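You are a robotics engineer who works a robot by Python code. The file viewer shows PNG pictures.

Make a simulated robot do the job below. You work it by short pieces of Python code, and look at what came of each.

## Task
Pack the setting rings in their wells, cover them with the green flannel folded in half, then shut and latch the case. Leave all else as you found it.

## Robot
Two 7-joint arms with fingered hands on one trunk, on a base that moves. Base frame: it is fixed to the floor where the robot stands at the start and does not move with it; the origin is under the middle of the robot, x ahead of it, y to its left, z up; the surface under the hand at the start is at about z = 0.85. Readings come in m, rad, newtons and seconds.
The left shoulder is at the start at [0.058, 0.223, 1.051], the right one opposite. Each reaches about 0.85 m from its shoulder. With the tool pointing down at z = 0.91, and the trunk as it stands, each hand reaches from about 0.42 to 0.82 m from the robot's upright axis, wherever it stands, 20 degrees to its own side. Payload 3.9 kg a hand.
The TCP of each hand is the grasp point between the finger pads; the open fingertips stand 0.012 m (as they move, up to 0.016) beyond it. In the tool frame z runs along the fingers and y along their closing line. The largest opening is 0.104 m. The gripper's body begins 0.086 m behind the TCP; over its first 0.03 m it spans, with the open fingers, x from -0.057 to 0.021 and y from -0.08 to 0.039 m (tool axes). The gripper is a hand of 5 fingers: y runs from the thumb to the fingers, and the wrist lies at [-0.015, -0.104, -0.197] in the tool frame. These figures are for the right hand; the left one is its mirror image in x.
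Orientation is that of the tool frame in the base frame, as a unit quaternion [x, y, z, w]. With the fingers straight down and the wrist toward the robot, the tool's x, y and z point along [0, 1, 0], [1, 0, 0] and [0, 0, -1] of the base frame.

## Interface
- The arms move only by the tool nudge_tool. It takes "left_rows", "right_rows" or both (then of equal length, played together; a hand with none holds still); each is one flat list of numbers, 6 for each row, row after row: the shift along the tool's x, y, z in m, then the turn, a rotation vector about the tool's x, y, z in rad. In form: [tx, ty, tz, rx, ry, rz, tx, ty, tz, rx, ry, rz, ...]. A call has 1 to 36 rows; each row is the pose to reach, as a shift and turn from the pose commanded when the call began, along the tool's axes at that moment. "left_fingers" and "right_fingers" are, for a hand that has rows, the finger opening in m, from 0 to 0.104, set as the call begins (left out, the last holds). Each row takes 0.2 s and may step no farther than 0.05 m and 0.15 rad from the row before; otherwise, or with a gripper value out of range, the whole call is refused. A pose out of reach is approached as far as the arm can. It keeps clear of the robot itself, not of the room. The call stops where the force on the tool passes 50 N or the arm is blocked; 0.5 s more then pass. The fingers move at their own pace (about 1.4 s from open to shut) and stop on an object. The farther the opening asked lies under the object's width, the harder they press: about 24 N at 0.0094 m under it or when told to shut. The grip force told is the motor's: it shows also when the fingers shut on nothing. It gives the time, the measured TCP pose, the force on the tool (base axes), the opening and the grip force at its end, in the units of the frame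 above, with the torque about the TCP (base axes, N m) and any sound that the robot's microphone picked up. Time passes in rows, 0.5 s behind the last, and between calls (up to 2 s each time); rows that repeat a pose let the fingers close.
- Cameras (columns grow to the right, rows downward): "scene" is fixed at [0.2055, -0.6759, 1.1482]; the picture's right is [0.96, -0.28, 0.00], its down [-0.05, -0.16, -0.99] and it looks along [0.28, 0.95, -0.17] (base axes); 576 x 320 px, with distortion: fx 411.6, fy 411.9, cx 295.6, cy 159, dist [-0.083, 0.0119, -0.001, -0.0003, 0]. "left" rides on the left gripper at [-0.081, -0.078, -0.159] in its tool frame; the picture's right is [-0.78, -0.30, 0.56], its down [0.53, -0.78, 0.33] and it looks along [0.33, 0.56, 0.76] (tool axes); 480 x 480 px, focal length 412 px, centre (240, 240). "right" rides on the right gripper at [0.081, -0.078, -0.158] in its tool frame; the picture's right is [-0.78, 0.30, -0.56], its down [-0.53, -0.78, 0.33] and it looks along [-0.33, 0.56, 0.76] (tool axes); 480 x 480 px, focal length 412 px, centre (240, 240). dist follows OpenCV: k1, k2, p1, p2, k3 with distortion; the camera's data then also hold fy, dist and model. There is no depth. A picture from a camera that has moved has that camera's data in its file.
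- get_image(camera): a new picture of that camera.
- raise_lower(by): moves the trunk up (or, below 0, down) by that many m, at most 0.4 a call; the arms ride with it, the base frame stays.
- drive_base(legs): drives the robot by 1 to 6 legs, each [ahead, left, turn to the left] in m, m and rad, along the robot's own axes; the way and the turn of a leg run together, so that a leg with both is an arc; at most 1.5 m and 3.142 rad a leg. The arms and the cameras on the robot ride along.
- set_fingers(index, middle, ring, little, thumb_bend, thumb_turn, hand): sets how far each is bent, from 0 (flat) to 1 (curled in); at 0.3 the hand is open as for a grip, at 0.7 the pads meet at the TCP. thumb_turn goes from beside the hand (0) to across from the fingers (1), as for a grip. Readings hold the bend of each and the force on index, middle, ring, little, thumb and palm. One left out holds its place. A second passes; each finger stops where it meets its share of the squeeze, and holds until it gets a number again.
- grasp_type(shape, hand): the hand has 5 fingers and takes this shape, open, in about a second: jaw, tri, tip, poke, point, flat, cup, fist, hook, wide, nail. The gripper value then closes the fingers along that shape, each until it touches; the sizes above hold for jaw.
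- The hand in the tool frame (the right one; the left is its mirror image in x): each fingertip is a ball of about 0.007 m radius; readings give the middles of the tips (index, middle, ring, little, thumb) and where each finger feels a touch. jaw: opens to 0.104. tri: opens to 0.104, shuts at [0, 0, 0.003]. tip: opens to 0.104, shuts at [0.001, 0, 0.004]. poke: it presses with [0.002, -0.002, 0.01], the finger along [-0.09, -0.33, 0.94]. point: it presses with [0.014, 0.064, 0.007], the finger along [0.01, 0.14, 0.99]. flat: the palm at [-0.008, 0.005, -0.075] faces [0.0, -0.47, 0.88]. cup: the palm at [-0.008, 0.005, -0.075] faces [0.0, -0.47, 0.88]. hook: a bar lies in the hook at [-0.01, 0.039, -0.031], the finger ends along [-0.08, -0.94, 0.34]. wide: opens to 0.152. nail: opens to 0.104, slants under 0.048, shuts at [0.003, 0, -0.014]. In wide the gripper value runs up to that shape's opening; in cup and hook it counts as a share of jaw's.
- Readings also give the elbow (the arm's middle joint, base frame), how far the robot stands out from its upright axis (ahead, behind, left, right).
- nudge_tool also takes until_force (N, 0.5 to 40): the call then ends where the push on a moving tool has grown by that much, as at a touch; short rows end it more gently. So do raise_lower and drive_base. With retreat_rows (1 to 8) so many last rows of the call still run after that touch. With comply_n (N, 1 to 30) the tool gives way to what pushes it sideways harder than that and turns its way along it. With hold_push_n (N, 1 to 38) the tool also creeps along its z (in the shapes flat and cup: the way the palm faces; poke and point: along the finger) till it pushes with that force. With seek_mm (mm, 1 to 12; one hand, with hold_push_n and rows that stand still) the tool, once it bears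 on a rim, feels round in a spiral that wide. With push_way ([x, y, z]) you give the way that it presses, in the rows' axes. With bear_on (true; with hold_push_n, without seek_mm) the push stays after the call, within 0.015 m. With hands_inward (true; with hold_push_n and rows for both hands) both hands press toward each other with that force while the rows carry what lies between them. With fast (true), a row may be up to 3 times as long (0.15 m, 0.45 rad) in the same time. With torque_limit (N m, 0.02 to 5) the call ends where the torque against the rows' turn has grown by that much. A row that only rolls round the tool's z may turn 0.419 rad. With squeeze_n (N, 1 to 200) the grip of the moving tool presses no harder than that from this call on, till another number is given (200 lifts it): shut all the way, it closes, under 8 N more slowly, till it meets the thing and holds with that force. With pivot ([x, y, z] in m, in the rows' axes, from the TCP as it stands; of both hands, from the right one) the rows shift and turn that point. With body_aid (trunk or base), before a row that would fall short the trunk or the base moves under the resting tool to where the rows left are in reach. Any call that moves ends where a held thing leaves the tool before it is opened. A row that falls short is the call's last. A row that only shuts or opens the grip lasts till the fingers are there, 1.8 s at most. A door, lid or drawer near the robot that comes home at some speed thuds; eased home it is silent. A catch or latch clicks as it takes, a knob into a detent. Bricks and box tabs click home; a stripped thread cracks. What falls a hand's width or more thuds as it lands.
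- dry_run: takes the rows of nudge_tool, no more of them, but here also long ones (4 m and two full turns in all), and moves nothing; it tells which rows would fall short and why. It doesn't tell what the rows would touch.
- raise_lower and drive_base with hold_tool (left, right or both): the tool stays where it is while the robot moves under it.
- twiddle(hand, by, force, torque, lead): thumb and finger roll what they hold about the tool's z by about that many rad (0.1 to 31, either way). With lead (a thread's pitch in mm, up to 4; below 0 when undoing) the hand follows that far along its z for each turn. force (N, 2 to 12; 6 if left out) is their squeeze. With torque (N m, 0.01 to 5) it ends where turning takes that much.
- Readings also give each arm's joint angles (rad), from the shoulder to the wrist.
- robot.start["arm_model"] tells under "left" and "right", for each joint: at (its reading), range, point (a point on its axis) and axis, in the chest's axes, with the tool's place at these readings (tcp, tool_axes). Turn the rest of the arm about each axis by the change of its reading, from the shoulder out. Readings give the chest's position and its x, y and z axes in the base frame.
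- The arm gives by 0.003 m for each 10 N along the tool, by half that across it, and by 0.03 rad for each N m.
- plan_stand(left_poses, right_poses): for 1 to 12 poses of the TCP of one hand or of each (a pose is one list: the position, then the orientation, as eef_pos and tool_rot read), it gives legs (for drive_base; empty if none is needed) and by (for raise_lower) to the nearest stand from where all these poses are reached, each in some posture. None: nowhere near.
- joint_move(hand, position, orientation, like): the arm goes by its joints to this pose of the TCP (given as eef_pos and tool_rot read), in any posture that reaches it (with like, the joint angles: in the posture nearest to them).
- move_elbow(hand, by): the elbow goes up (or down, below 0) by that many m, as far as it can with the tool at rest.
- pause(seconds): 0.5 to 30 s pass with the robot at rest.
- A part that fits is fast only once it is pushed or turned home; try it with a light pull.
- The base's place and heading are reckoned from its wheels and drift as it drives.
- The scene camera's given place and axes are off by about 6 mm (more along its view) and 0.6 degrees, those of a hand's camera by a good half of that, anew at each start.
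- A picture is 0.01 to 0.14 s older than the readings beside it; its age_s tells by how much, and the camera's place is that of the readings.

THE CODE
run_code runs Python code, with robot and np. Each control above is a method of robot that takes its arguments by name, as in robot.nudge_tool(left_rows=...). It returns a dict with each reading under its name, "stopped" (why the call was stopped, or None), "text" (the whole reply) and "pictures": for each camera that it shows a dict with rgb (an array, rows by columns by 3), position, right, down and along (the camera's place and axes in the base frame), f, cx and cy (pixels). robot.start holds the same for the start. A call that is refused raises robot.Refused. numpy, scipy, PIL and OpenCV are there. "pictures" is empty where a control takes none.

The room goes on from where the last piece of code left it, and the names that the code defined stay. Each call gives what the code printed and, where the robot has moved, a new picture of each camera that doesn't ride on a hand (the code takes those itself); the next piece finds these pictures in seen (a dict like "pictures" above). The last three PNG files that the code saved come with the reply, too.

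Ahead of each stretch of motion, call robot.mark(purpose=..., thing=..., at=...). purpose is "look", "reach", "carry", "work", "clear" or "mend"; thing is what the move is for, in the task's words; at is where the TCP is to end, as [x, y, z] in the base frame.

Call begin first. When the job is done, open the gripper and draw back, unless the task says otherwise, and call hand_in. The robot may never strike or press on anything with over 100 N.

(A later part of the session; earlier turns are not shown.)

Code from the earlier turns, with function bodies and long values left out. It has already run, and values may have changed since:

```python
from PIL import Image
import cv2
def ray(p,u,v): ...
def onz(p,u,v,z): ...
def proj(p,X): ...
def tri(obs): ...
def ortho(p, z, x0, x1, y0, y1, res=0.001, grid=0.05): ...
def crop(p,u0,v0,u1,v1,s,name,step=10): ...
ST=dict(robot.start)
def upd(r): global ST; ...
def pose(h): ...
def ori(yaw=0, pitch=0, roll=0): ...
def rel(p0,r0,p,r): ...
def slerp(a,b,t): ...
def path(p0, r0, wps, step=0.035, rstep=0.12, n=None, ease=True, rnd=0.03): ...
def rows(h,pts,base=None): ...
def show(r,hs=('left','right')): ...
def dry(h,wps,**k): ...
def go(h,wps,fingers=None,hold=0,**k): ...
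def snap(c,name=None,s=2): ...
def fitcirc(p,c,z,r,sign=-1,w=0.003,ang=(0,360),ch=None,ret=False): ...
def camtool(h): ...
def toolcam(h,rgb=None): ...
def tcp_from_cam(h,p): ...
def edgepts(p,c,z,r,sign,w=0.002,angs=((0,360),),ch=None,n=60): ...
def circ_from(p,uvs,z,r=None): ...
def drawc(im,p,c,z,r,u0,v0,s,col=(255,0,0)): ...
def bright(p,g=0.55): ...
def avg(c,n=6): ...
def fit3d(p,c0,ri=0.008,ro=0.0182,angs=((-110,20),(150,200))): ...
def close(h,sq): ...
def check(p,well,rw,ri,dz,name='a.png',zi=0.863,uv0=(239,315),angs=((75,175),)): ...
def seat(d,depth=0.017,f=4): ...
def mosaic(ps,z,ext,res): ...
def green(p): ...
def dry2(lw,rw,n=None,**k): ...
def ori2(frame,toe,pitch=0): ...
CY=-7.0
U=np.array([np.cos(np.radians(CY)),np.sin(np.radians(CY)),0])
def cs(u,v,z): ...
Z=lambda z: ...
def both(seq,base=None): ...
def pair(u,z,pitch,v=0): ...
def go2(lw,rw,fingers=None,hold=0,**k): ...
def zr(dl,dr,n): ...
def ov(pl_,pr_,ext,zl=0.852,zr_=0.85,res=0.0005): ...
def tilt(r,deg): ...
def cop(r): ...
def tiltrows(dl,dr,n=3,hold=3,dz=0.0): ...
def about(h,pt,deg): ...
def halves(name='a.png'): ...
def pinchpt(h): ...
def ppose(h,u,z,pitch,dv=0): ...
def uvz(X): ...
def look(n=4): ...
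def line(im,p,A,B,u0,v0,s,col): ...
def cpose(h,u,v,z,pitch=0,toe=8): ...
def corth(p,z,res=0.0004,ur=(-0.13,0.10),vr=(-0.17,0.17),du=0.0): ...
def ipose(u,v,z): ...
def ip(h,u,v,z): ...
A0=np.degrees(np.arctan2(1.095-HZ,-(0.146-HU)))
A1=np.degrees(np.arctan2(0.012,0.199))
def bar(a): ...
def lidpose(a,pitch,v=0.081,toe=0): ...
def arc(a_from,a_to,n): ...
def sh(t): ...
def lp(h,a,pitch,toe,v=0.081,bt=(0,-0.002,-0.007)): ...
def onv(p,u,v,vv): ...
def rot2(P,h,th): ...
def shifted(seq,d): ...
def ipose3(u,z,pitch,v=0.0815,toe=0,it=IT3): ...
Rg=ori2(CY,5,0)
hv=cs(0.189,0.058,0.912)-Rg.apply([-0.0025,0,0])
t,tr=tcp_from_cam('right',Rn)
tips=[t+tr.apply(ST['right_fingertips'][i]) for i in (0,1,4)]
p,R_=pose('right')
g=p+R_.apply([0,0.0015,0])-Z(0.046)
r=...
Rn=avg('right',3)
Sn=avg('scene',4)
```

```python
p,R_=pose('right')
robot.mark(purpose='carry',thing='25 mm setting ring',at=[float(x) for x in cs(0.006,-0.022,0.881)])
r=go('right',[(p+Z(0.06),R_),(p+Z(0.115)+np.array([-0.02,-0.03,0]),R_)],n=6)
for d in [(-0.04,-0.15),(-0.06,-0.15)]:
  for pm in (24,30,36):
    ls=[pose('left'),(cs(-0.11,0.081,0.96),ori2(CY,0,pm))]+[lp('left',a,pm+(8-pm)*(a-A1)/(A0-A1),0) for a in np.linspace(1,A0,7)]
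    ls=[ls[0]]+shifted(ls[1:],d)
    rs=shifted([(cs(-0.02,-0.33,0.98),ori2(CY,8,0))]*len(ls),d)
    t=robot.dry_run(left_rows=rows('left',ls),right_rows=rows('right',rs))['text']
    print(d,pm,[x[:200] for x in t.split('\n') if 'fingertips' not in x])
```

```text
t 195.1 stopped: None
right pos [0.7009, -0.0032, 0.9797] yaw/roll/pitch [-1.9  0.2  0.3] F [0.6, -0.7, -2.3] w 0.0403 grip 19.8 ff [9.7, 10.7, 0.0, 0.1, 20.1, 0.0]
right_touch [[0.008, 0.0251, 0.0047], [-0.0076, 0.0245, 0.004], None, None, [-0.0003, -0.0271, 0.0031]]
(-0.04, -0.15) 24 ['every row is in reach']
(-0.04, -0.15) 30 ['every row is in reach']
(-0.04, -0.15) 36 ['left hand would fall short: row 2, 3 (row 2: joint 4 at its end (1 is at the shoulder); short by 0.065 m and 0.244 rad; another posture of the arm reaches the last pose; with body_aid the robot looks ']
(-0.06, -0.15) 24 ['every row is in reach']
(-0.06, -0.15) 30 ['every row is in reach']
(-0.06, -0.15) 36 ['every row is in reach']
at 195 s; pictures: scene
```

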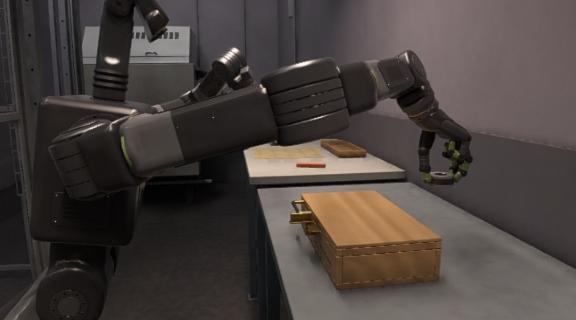

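```python
robot.mark(purpose='carry',thing='25 mm setting ring',at=[float(x) for x in cs(-0.02,-0.33,0.98)])
r=upd(robot.drive_base(legs=[[-0.05,-0.15,0.0]])); show(r); print(r['robot x, y, heading'])
wait=(cs(-0.02,-0.33,0.98),ori2(CY,5,0))
LH=(cs(-0.107,0.081,0.952),ori2(CY,0,30))
lw=[(cs(-0.11,0.11,0.985),ori2(CY,0,26)),LH]; rw=[wait]
a=path(*pose('left'),lw,n=10); b=path(*pose('right'),rw,n=10)
t=robot.dry_run(left_rows=rows('left',a),right_rows=rows('right',b))['text']; print(sh(t))
if r['stopped'] is None and 'fall short' not in t:
    robot.mark(purpose='mend',thing='case lid handle, to reopen for the 25 mm ring',at=[float(x) for x in LH[0]])
    r=go2(lw,rw,n=10,left_fingers=0.013)
    print(uvz(pose('left')[0]),r['left_fingertips'])
Ln,Rn,Sn=look(); L62=Ln
crop(bright(Sn,0.7),265,165,335,240,14,'a.png',step=5)
```

```text
t 196.9 stopped: None
left pos [0.3976, 0.2652, 1.0184] yaw/roll/pitch [ 5.2 -0.3 -0. ] F [-0.4, 0.1, -0.2] w 0.0799 grip 0.1 ff [0.0, 0.1, 0.0, 0.0, 0.0, 0.1]
right pos [0.6507, -0.1552, 0.9797] yaw/roll/pitch [-1.9  0.2  0.3] F [-0.1, -0.5, -1.5] w 0.0403 grip 20.0 ff [9.6, 10.6, 0.1, 0.1, 20.1, 0.1]
right_touch [[0.008, 0.0256, 0.0042], [-0.0078, 0.024, 0.0039], None, None, [-0.0001, -0.0263, 0.0033]]
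[-0.031, 0.0273, -0.001]
every row is in reach
t 200.1 stopped: None
left pos [0.4286, 0.0871, 0.9495] yaw/roll/pitch [-7.1  0.1 30.1] F [-1.3, 0.0, 0.9] w 0.0152 grip 0.1 ff [0.1, 0.1, 0.1, 0.1, 0.0, 0.0]
right pos [0.4656, -0.335, 0.9813] yaw/roll/pitch [-1.9 -0.1 -0.2] F [-0.4, -0.7, -2.7] w 0.0402 grip 20.2 ff [9.8, 10.9, 0.0, 0.1, 19.8, 0.0]
right_touch [[0.0082, 0.0248, 0.0032], [-0.007, 0.0241, 0.0043], None, None, [-0.0008, -0.0259, 0.003]]
[-0.1062  0.0818  0.9495] [[-0.0009, 0.0126, 0.0038], [0.0087, -0.004, -0.0468], [0.0251, -0.0066, -0.055], [0.0364, -0.0082, -0.0623], [-0.0009, -0.0157, 0.003]]
pos spread [0. 0. 0.]
pos spread [0. 0. 0.]
pos spread [0. 0. 0.]
at 200 s; pictures: scene, b.png, a.png
```

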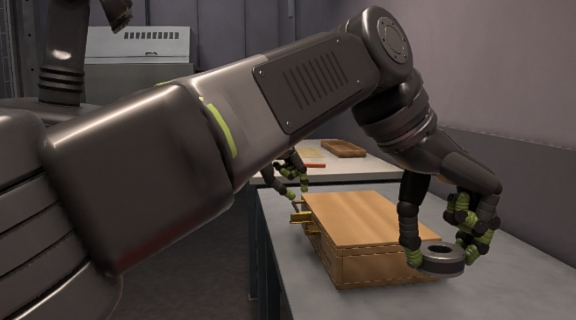

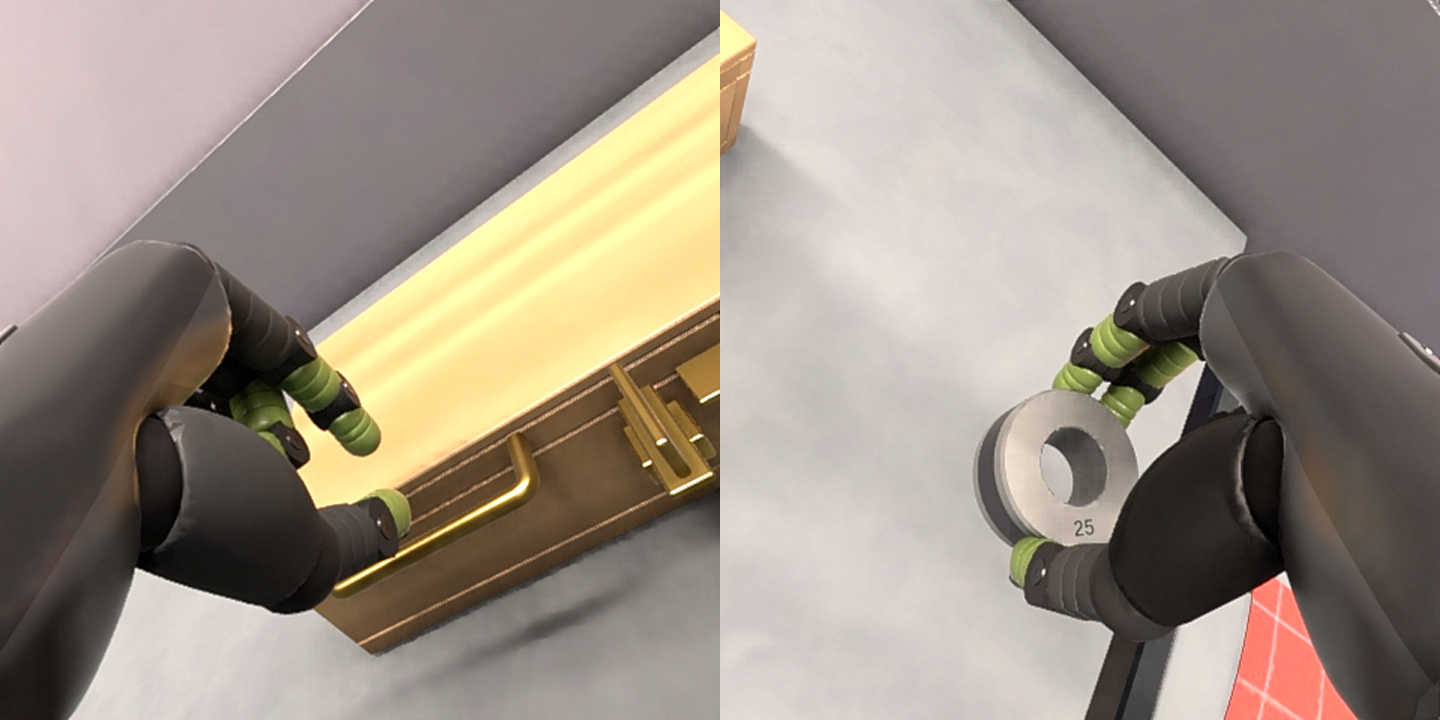

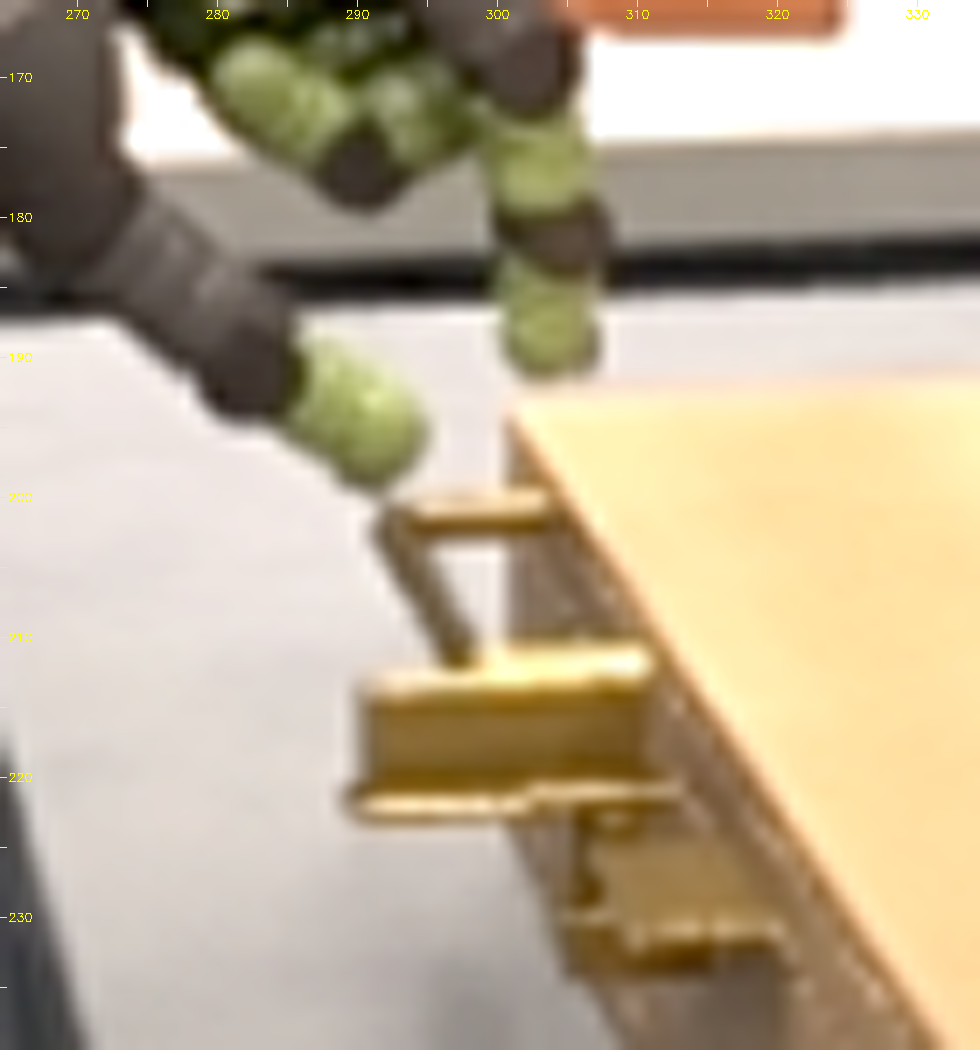

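```python
p,R_=pose('left'); t,tr=tcp_from_cam('left',Ln); print('read',uvz(p),'cam',uvz(t))
tipsL=[p+R_.apply(ST['left_fingertips'][i]) for i in (0,4)]; print('tips read',[uvz(x) for x in tipsL])
print('tips scene',onv(Sn,303.8,188.2,0.081),onv(Sn,291.3,195.5,0.081))
print('index tri',uvz(tri([(Sn,303.8,188.2),(Ln,360/1.5,437/1.5)])[0]),proj(Ln,np.array([t+tr.apply(ST['left_fingertips'][i]) for i in (0,4)]))*1.5)
print('bar scene',onv(Sn,292.5,201.3,0.119),onv(Sn,298.5,211.5,0.043))
print('bar right corner tri',uvz(tri([(Sn,298.5,211.5),(Ln,529/1.5,490/1.5)])[0]))
print('lid corner',onv(Sn,301,193.8,0.153),'case bottom-left corner from L',uvz(onz(Ln,373/1.5,655/1.5,0.851)))
for z in (0.914,0.917,0.920): print(z,uvz(onz(Ln,529/1.5,490/1.5,z)),uvz(onz(Ln,340/1.5,590/1.5,z)))
crop(bright(Ln),370,200,480,350,7,'a.png',step=10)
```

```text
read [-0.1062  0.0818  0.9495] cam [-0.1053  0.0797  0.9507]
tips read [array([-0.0933,  0.0808,  0.9525]), array([-0.1182,  0.0809,  0.939 ])]
tips scene [-0.0885  0.081   0.956 ] [-0.1137  0.081   0.9421]
index tri [-0.0889  0.0818  0.9546] [[366.0522 437.3668]
 [392.9144 516.7561]]
bar scene [-0.1053  0.119   0.9196] [-0.1057  0.043   0.9201]
bar right corner tri [-0.1068  0.0446  0.9178]
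lid corner [-0.0812  0.153   0.9261] case bottom-left corner from L [-0.0816  0.158   0.851 ]
0.914 [-0.106  0.045  0.914] [-0.105   0.1226  0.914 ]
0.917 [-0.1093  0.044   0.917 ] [-0.1083  0.1198  0.917 ]
0.92 [-0.1126  0.043   0.92  ] [-0.1116  0.1171  0.92  ]
at 200 s; pictures: a.png
```

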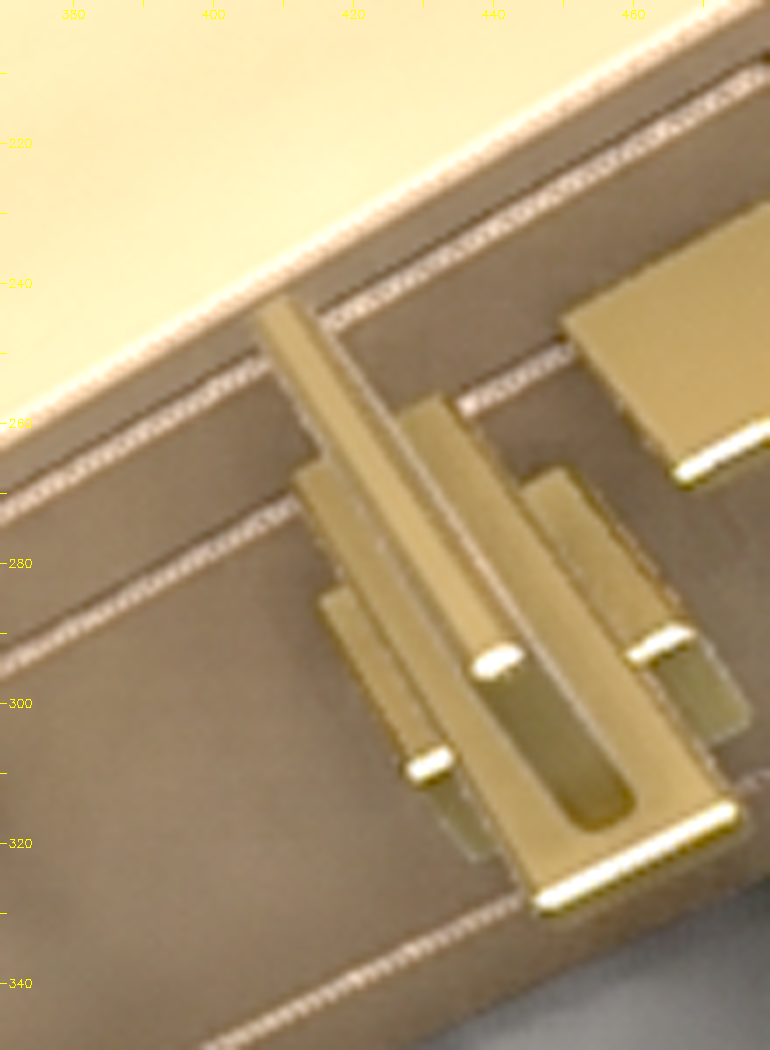

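```python
CMD={'left':(cs(-0.1013,0.081,0.953),ori2(CY,0,30))}   # commanded pose, in the scene camera's terms
def cmove(h,seq,fingers=None,**k):
    a={h+'_rows':rows(h,seq,base=CMD[h])}
    if fingers is not None: a[h+'_fingers']=fingers
    r=upd(robot.nudge_tool(**a,**k)); show(r,(h,)); 
    if r['stopped'] is None: CMD[h]=seq[-1]
    print('read',uvz(pose(h)[0]),'cmd',uvz(CMD[h][0])); return r
R30_=ori2(CY,0,30)
seq=[(cs(u_,0.081,z_),R30_) for u_,z_ in [(-0.1045,0.947),(-0.105,0.935),(-0.105,0.923),(-0.105,0.915),(-0.1048,0.912)]]
robot.mark(purpose='reach',thing='case lid handle',at=[float(x) for x in seq[-1][0]])
r=cmove('left',seq)
if r['stopped'] is None and np.linalg.norm(r['left_wrist_force'])<3:
    r=cmove('left',[CMD['left']],fingers=0.0,squeeze_n=10); print(r['left_fingertips'])
Ln,Rn,Sn=look()
crop(bright(Sn,0.7),265,165,335,240,14,'a.png',step=5)
```

```text
t 201.5 stopped: None
left pos [0.4247, 0.0866, 0.91] yaw/roll/pitch [-7.1  0.1 30.1] F [0.5, -0.1, 0.5] w 0.0152 grip 0.1 ff [0.0, 0.1, 0.1, 0.0, 0.0, 0.0]
right_touch [[0.0068, 0.0255, 0.0044], [-0.0067, 0.0245, 0.0043], None, None, [0.0003, -0.0256, 0.0031]]
read [-0.11    0.0808  0.91  ] cmd [-0.1048  0.081   0.912 ]
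t 203.3 stopped: None
left pos [0.4264, 0.0876, 0.9114] yaw/roll/pitch [-7.   0.1 30. ] F [2.6, -0.3, 0.3] w 0.005 grip 10.4 ff [8.0, 0.0, 0.0, 0.0, 6.5, 0.0]
left_touch [[-0.0007, 0.0072, -0.003], None, None, None, [-0.0013, 0.0011, -0.0025]]
right_touch [[0.0062, 0.0249, 0.0036], [-0.007, 0.0239, 0.0038], None, None, [0.0, -0.0265, 0.003]]
read [-0.1084  0.082   0.9114] cmd [-0.1048  0.081   0.912 ]
[[-0.0007, 0.0083, 0.0026], [0.0079, -0.0029, -0.0527], [0.0247, -0.0069, -0.0613], [0.0348, -0.0078, -0.0661], [-0.0002, -0.0032, 0.0012]]
pos spread [0. 0. 0.]
pos spread [0. 0. 0.]
pos spread [0. 0. 0.]
at 203 s; pictures: scene, b.png, a.png
```

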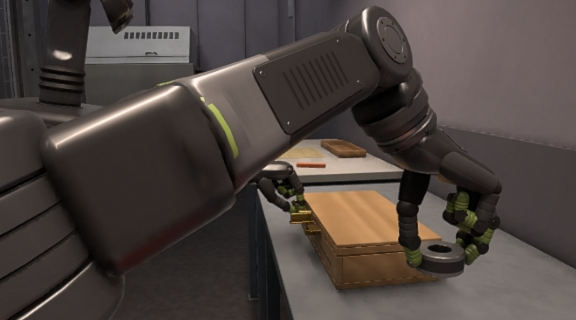

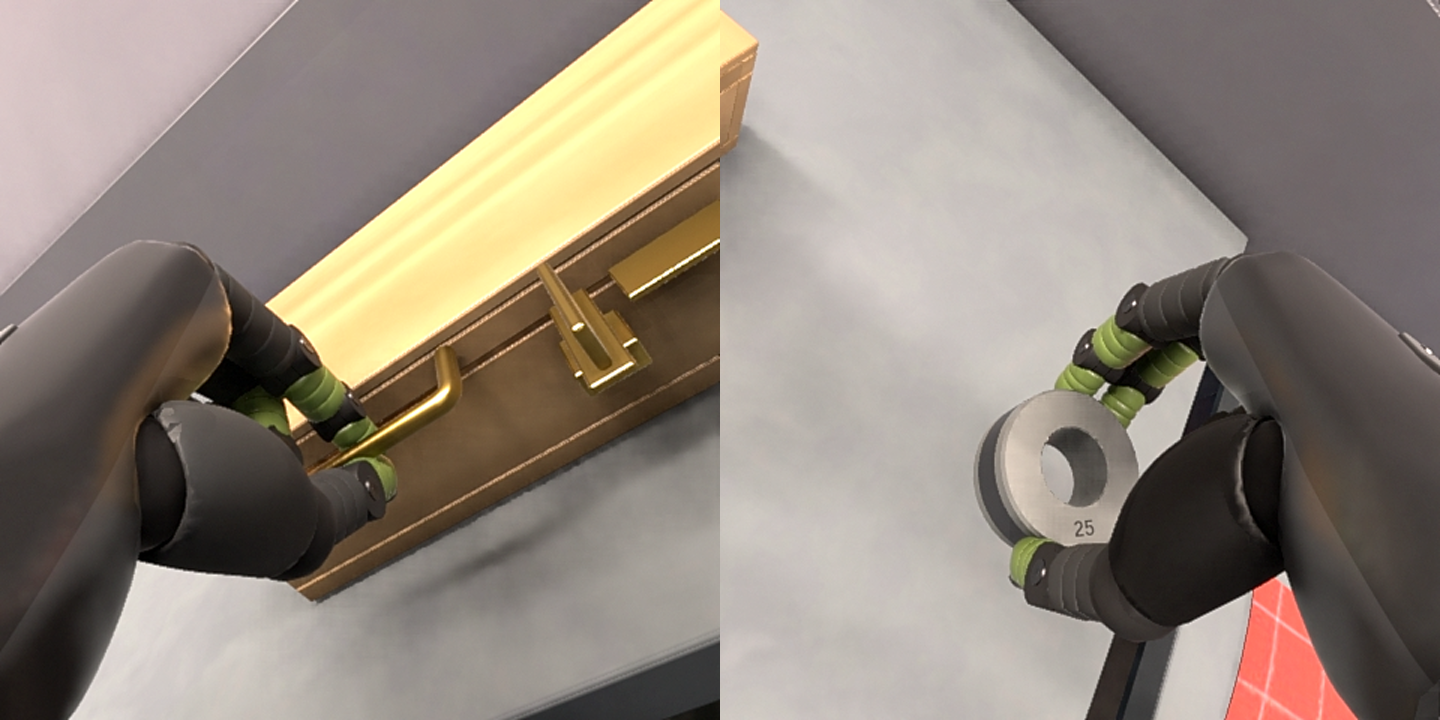

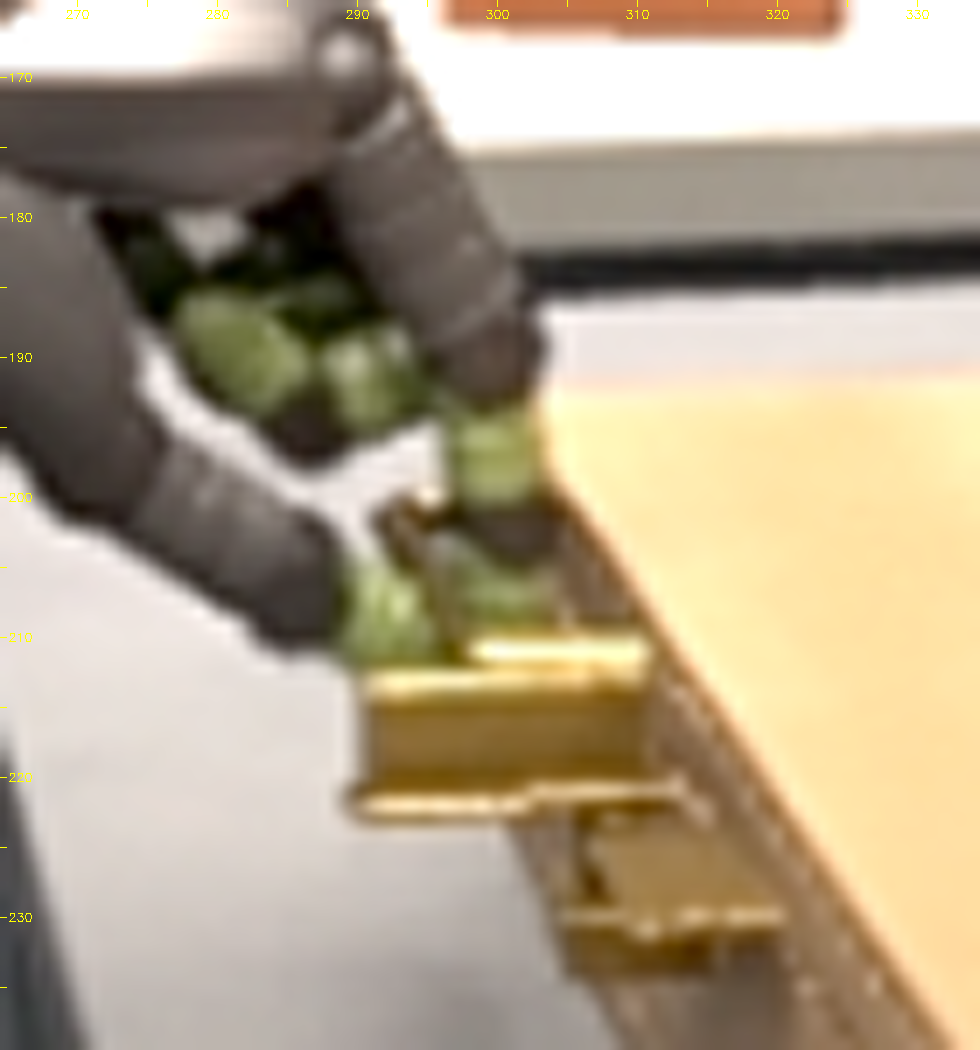

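```python
HU,HZ,BR=0.0886,0.9094,0.194
BTL=np.array([0,0.002,-0.007])
def lpose(a):
    u_,z_=bar(a); Rr=ori2(CY,0,30+(10-30)*np.clip((a-3)/104,0,1)); return (cs(u_,0.081,z_)-Rr.apply(BTL),Rr)
s1=[lpose(a) for a in (5.5,10,16,23,31,39,47,54,59)]
s2=[lpose(a) for a in (64,71,79,87,93.5,98.5,102,104.3,105.8)]
print(sh(robot.dry_run(left_rows=rows('left',s1+s2,base=CMD['left']))['text']))
robot.mark(purpose='work',thing='case lid, reopened for the 25 mm ring',at=[float(x) for x in s2[-1][0]])
r=cmove('left',s1); print(r['left_fingertips'])
if r['stopped'] is None and np.linalg.norm(r['left_wrist_force'])<8 and r['left_finger forces'][0]+r['left_finger forces'][4]>0.8:
    r=cmove('left',s2); print(r['left_fingertips'])
Ln,Rn,Sn=look()
crop(bright(Sn,0.8),280,70,490,300,5,'a.png',step=10)
```

```text
every row is in reach
t 205.6 stopped: None
left pos [0.5193, 0.0764, 1.0653] yaw/roll/pitch [-7.4  0.  19. ] F [3.2, -1.9, -7.1] w 0.0027 grip 10.0 ff [9.5, 0.0, 0.0, 0.0, 5.2, 0.0]
left_touch [[-0.0023, 0.0068, -0.0042], None, None, None, [-0.0008, 0.0014, -0.0042]]
right_touch [[0.0071, 0.0243, 0.0044], [-0.0073, 0.0239, 0.004], None, None, [0.0002, -0.0261, 0.0028]]
read [-0.0148  0.0822  1.0653] cmd [-0.0109  0.081   1.0684]
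[[-0.0007, 0.0083, 0.0026], [0.0084, -0.0015, -0.0596], [0.025, -0.0039, -0.0653], [0.037, -0.0063, -0.0702], [-0.0009, -0.0028, 0.0012]]
pos spread [0. 0. 0.]
pos spread [0. 0. 0.]
pos spread [0. 0. 0.]
at 206 s; pictures: scene, b.png, a.png
```

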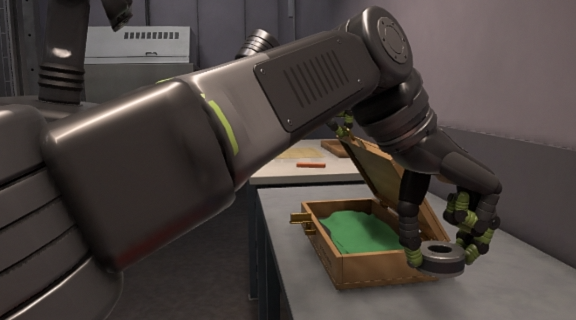

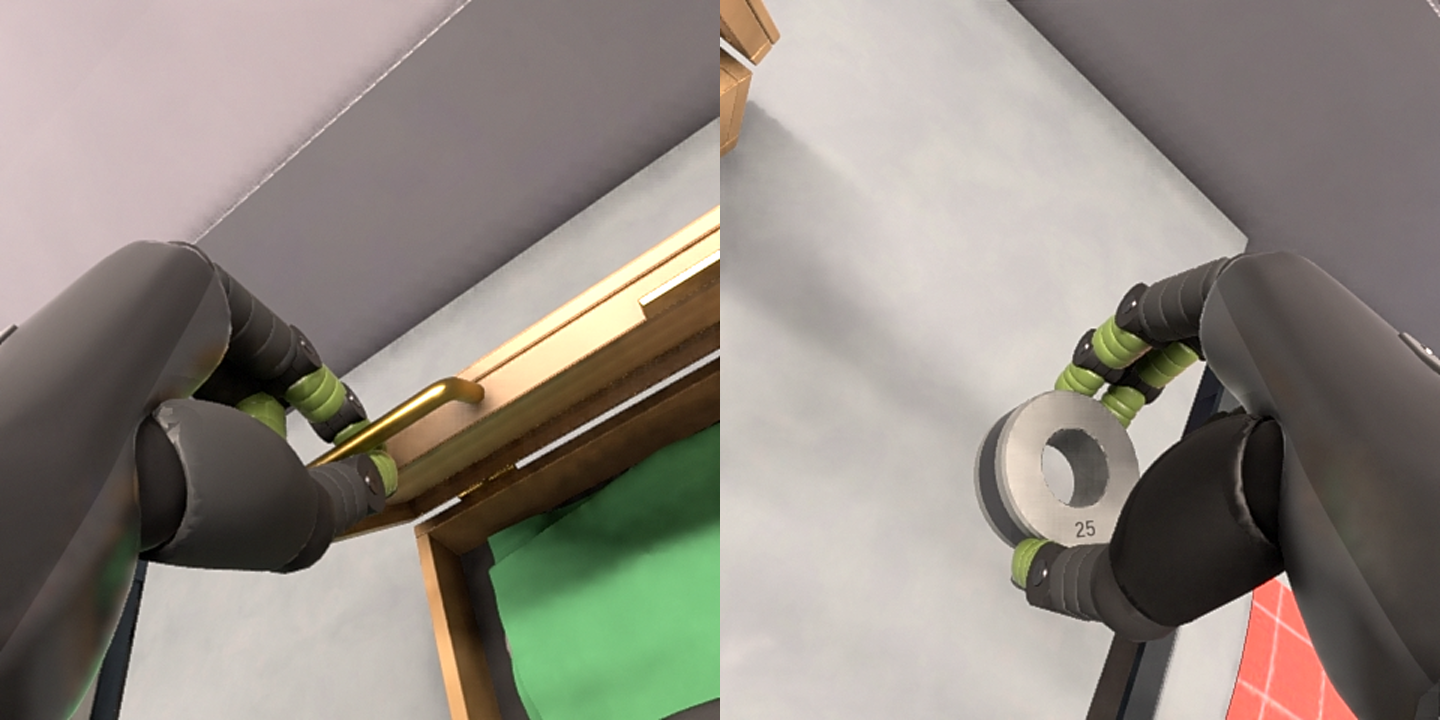

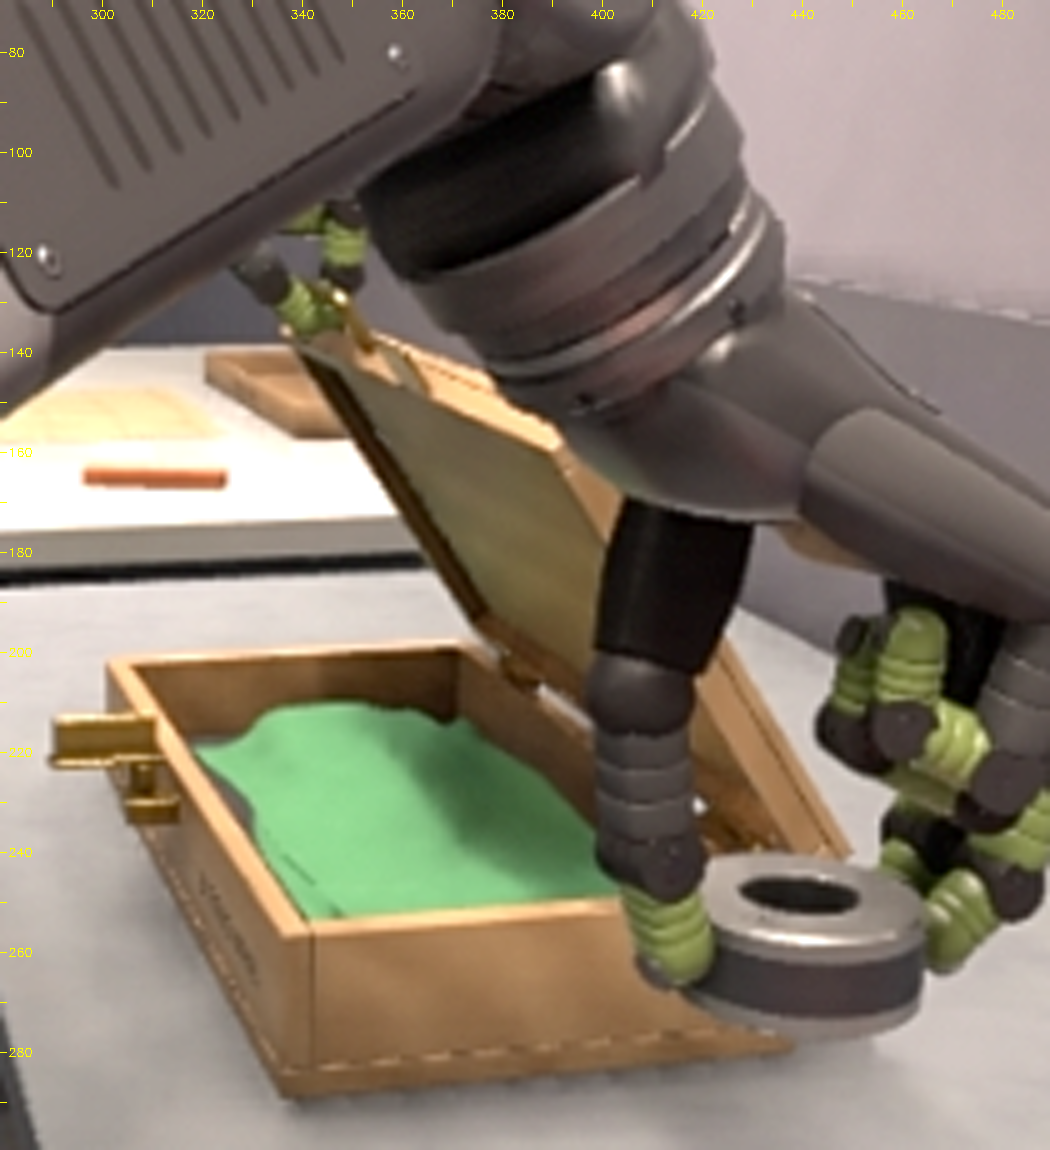

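```python
BR=0.1908
s2=[lpose(a) for a in (63,70,78,86,93,98.5,102,104.3,105.8)]
r=cmove('left',s2); print(r['left_fingertips'])
Ln,Rn,Sn=look()
print(proj(Ln,np.array([cs(0.146-0.003,0.043,1.095)]))*1.5)
crop(bright(Sn,0.8),280,70,490,300,5,'a.png',step=10)
```

```text
t 207.9 stopped: None
left pos [0.6666, 0.058, 1.085] yaw/roll/pitch [-6.8 -0.1 10.5] F [0.2, 1.6, -3.4] w 0.0029 grip 10.3 ff [6.3, 0.1, 0.0, 0.0, 6.7, 0.1]
left_touch [[-0.0016, 0.0057, -0.003], None, None, None, [-0.0004, 0.002, -0.0035]]
right_touch [[0.0075, 0.0255, 0.0043], [-0.007, 0.0235, 0.0044], None, None, [-0.0003, -0.0261, 0.0026]]
read [0.1336 0.0819 1.085 ] cmd [0.1398 0.081  1.0857]
[[-0.0025, 0.0061, 0.0029], [0.0084, -0.0015, -0.0596], [0.025, -0.0039, -0.0653], [0.037, -0.0063, -0.0702], [-0.0008, -0.0018, 0.0001]]
pos spread [0. 0. 0.]
pos spread [0. 0. 0.]
pos spread [0. 0. 0.]
[[438.0866 374.6797]]
at 208 s; pictures: scene, b.png, a.png
```

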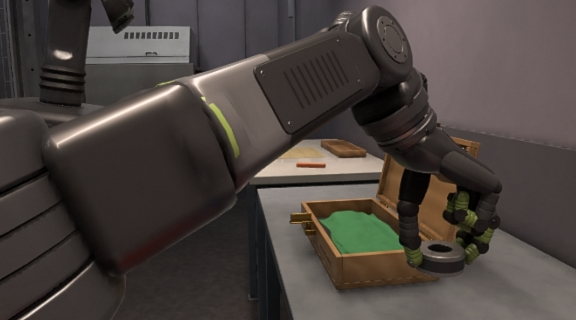

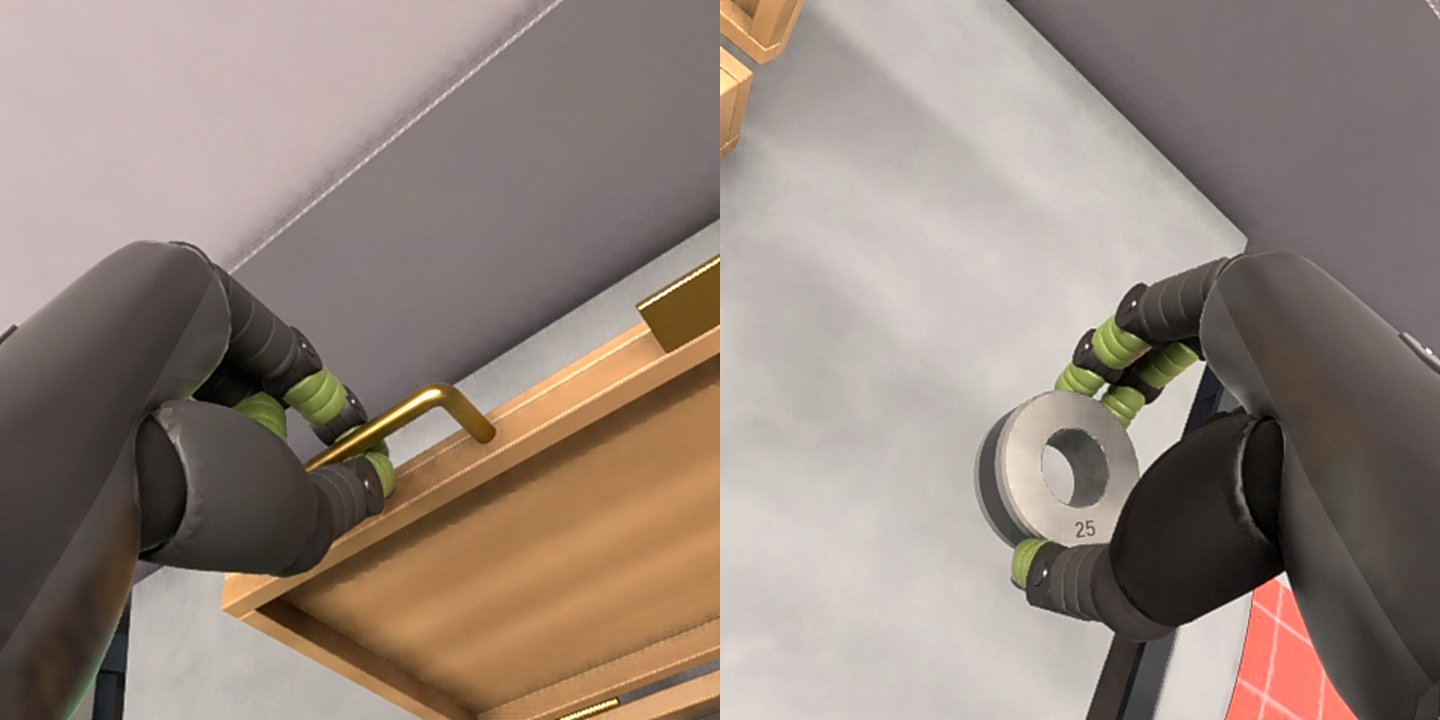

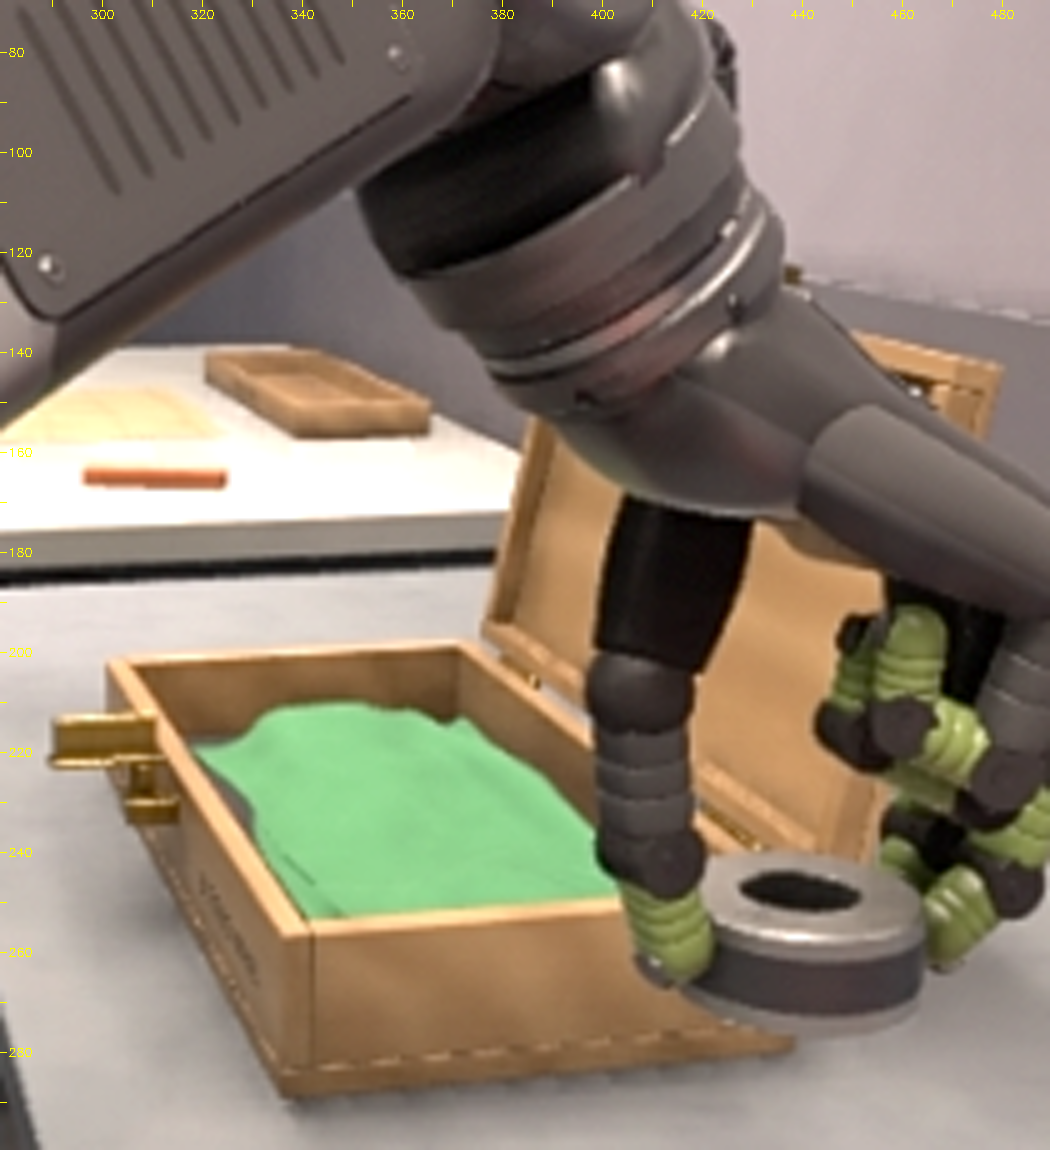

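```python
r=cmove('left',[lpose(a) for a in (107,107.8)])
if r['stopped'] is None:
    robot.mark(purpose='clear',thing='case lid handle',at=[float(x) for x in CMD['left'][0]+Z(0.04)])
    p,R_=CMD['left']
    r=cmove('left',[(p,R_),(p+Z(0.008),R_),(p+Z(0.024),R_),(p+Z(0.042)-0.004*U,R_)],fingers=0.034)
PH=(cs(0.006+0.004,-0.109,0.933),ori2(CY,-10,0))
pts=path(*CMD['left'],[(cs(0.02,0.03,1.12),ori2(CY,-5,4)),(cs(0.008,-0.10,0.99),ori2(CY,-10,0)),PH],rnd=0.04)
t=robot.dry_run(left_rows=rows('left',pts,base=CMD['left']))['text']; print(sh(t))
if r['stopped'] is None and np.linalg.norm(r['left_wrist_force'])<2 and 'fall short' not in t:
    robot.mark(purpose='reach',thing='green flannel, right end',at=[float(x) for x in PH[0]-Z(0.033)])
    r=cmove('left',pts); print(r['left_fingertips'])
Ln,Rn,Sn=look(); L63=Ln
crop(bright(Sn,0.8),290,170,450,290,7,'a.png',step=5)
```

```text
t 208.8 stopped: None
left pos [0.6733, 0.0558, 1.0836] yaw/roll/pitch [-6.8  0.2  9.8] F [-0.9, 0.7, -5.2] w 0.0017 grip 9.7 ff [7.1, 0.0, 0.0, 0.0, 7.9, 0.0]
left_touch [[-0.002, 0.0037, -0.0032], None, None, None, [-0.0001, 0.001, -0.0041]]
right_touch [[0.006, 0.0249, 0.0044], [-0.0072, 0.0235, 0.0037], None, None, [-0.001, -0.0257, 0.0029]]
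read [0.1405 0.0805 1.0836] cmd [0.1462 0.081  1.0838]
t 211.1 stopped: None
left pos [0.6691, 0.0567, 1.1252] yaw/roll/pitch [-7.  0. 10.] F [-0.1, -0.1, -0.2] w 0.034 grip 0.1 ff [0.1, 0.0, 0.0, 0.0, 0.0, 0.1]
right_touch [[0.0069, 0.025, 0.005], [-0.0071, 0.024, 0.0046], None, None, [0.0003, -0.0255, 0.0023]]
read [0.1363 0.0809 1.1252] cmd [0.1422 0.081  1.1258]
every row is in reach
t 214.2 stopped: None
left pos [0.5165, -0.1168, 0.9302] yaw/roll/pitch [-17.1   0.2   0.1] F [0.3, -0.8, -1.0] w 0.033 grip 0.0 ff [0.0, 0.0, 0.0, 0.0, 0.1, 0.0]
right_touch [[0.0065, 0.0249, 0.0041], [-0.0069, 0.0241, 0.0031], None, None, [-0.0007, -0.026, 0.0028]]
read [ 0.0059 -0.1099  0.9302] cmd [ 0.01  -0.109  0.933]
[[-0.0001, 0.0246, 0.0044], [0.0088, -0.0037, -0.0465], [0.0246, -0.0076, -0.056], [0.0363, -0.0068, -0.0619], [-0.0007, -0.0263, 0.0039]]
pos spread [0. 0. 0.]
pos spread [0. 0. 0.]
pos spread [0. 0. 0.]
at 214 s; pictures: scene, b.png, a.png
```

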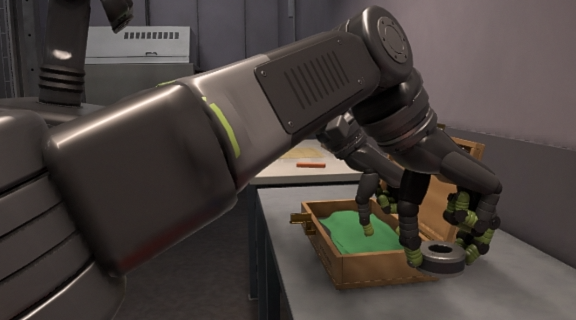

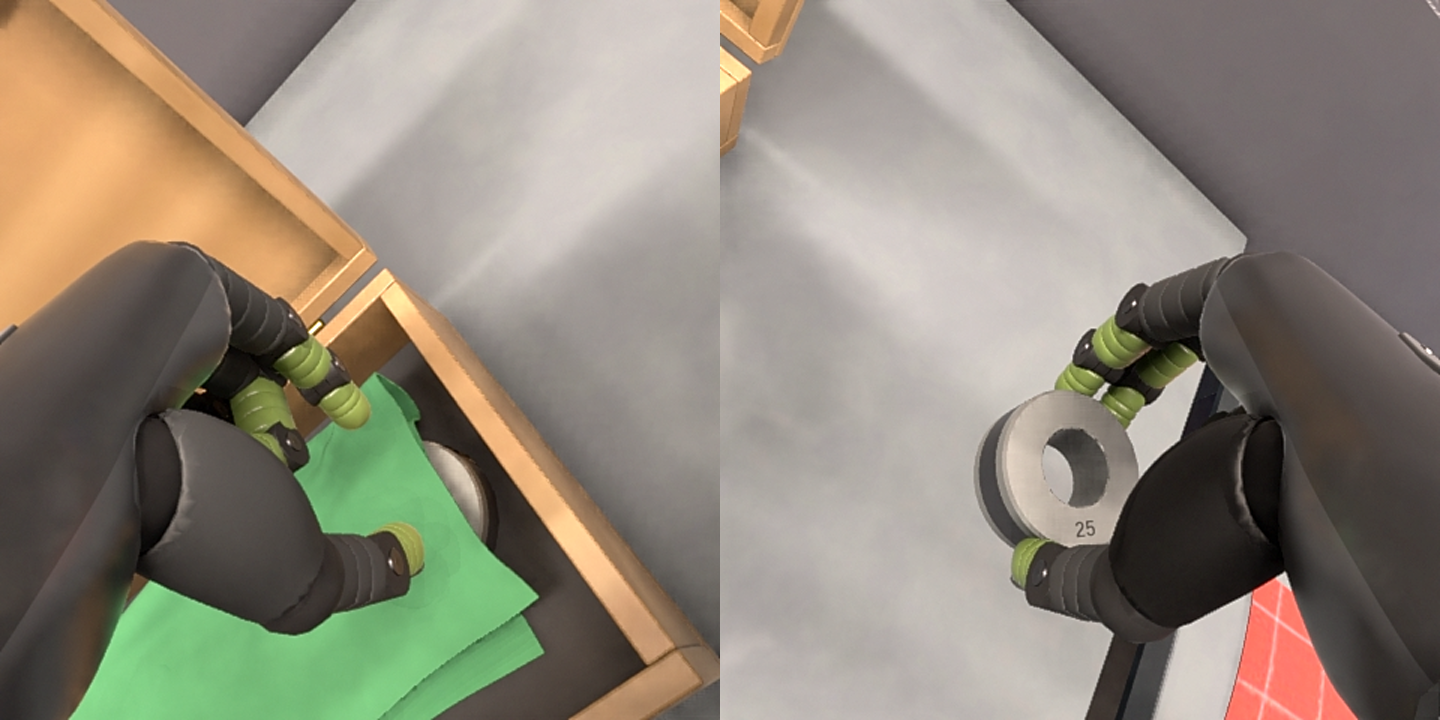

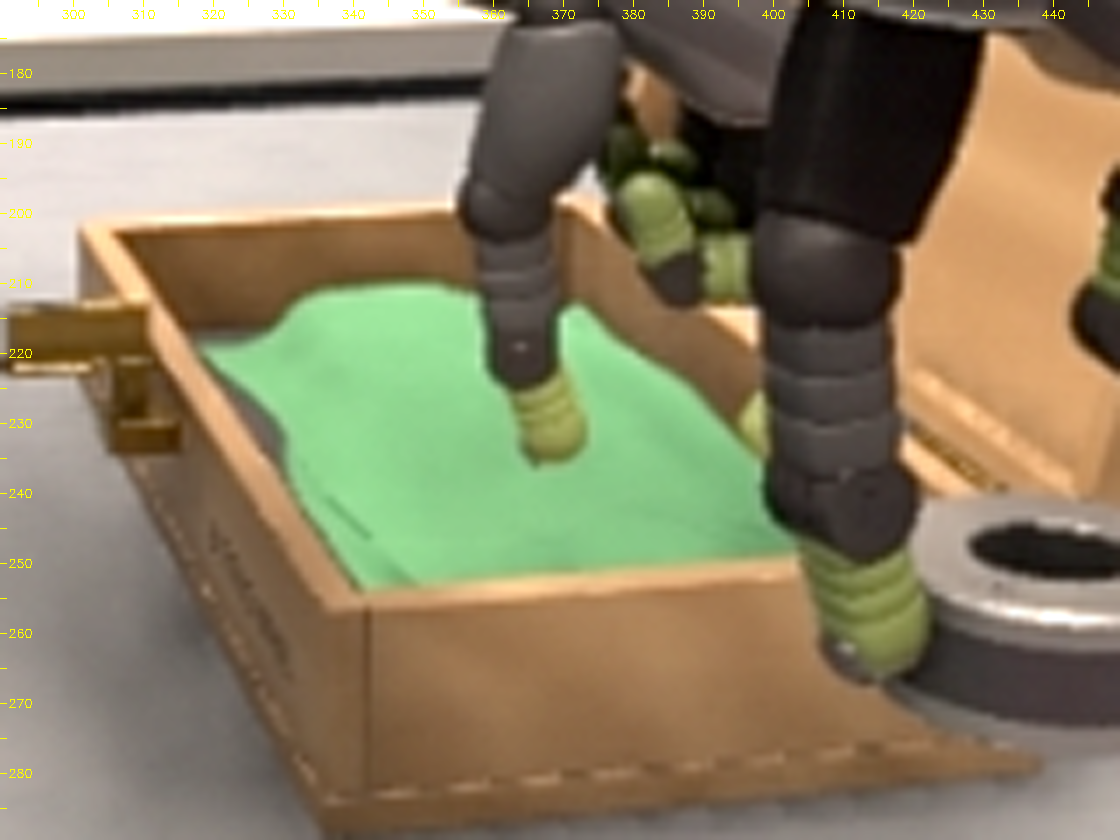

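```python
t,tr=tcp_from_cam('left',Ln); print(uvz(t))
res=0.0002; ur=(-0.08,0.09); vr=(-0.16,-0.02)
im=corth(bright(Ln,0.9),0.886,res=res,ur=ur,vr=vr)
def mk(im,u_,v_,rad_,col,ur=ur,vr=vr,res=res): cv2.circle(im,(int((vr[1]-v_)/res),int((ur[1]-u_)/res)),int(rad_/res),col,1)
for i in (0,4):
    q=uvz(t+tr.apply(ST['left_fingertips'][i])); print(q); mk(im,q[0],q[1],0.007,(255,0,0))
mk(im,0.006,-0.099,0.029,(0,0,255)); mk(im,0.006,-0.099,0.015,(0,0,255))
Image.fromarray(np.hstack([im,corth(bright(Ln,0.9),0.905,res=res,ur=ur,vr=vr)])).save('a.png')
crop(bright(Ln),220,230,380,450,5,'b.png',step=10)
```

```text
[ 0.0059 -0.1124  0.93  ]
[ 0.0301 -0.1167  0.9256]
[-0.0202 -0.1085  0.926 ]
at 214 s; pictures: a.png, b.png
```

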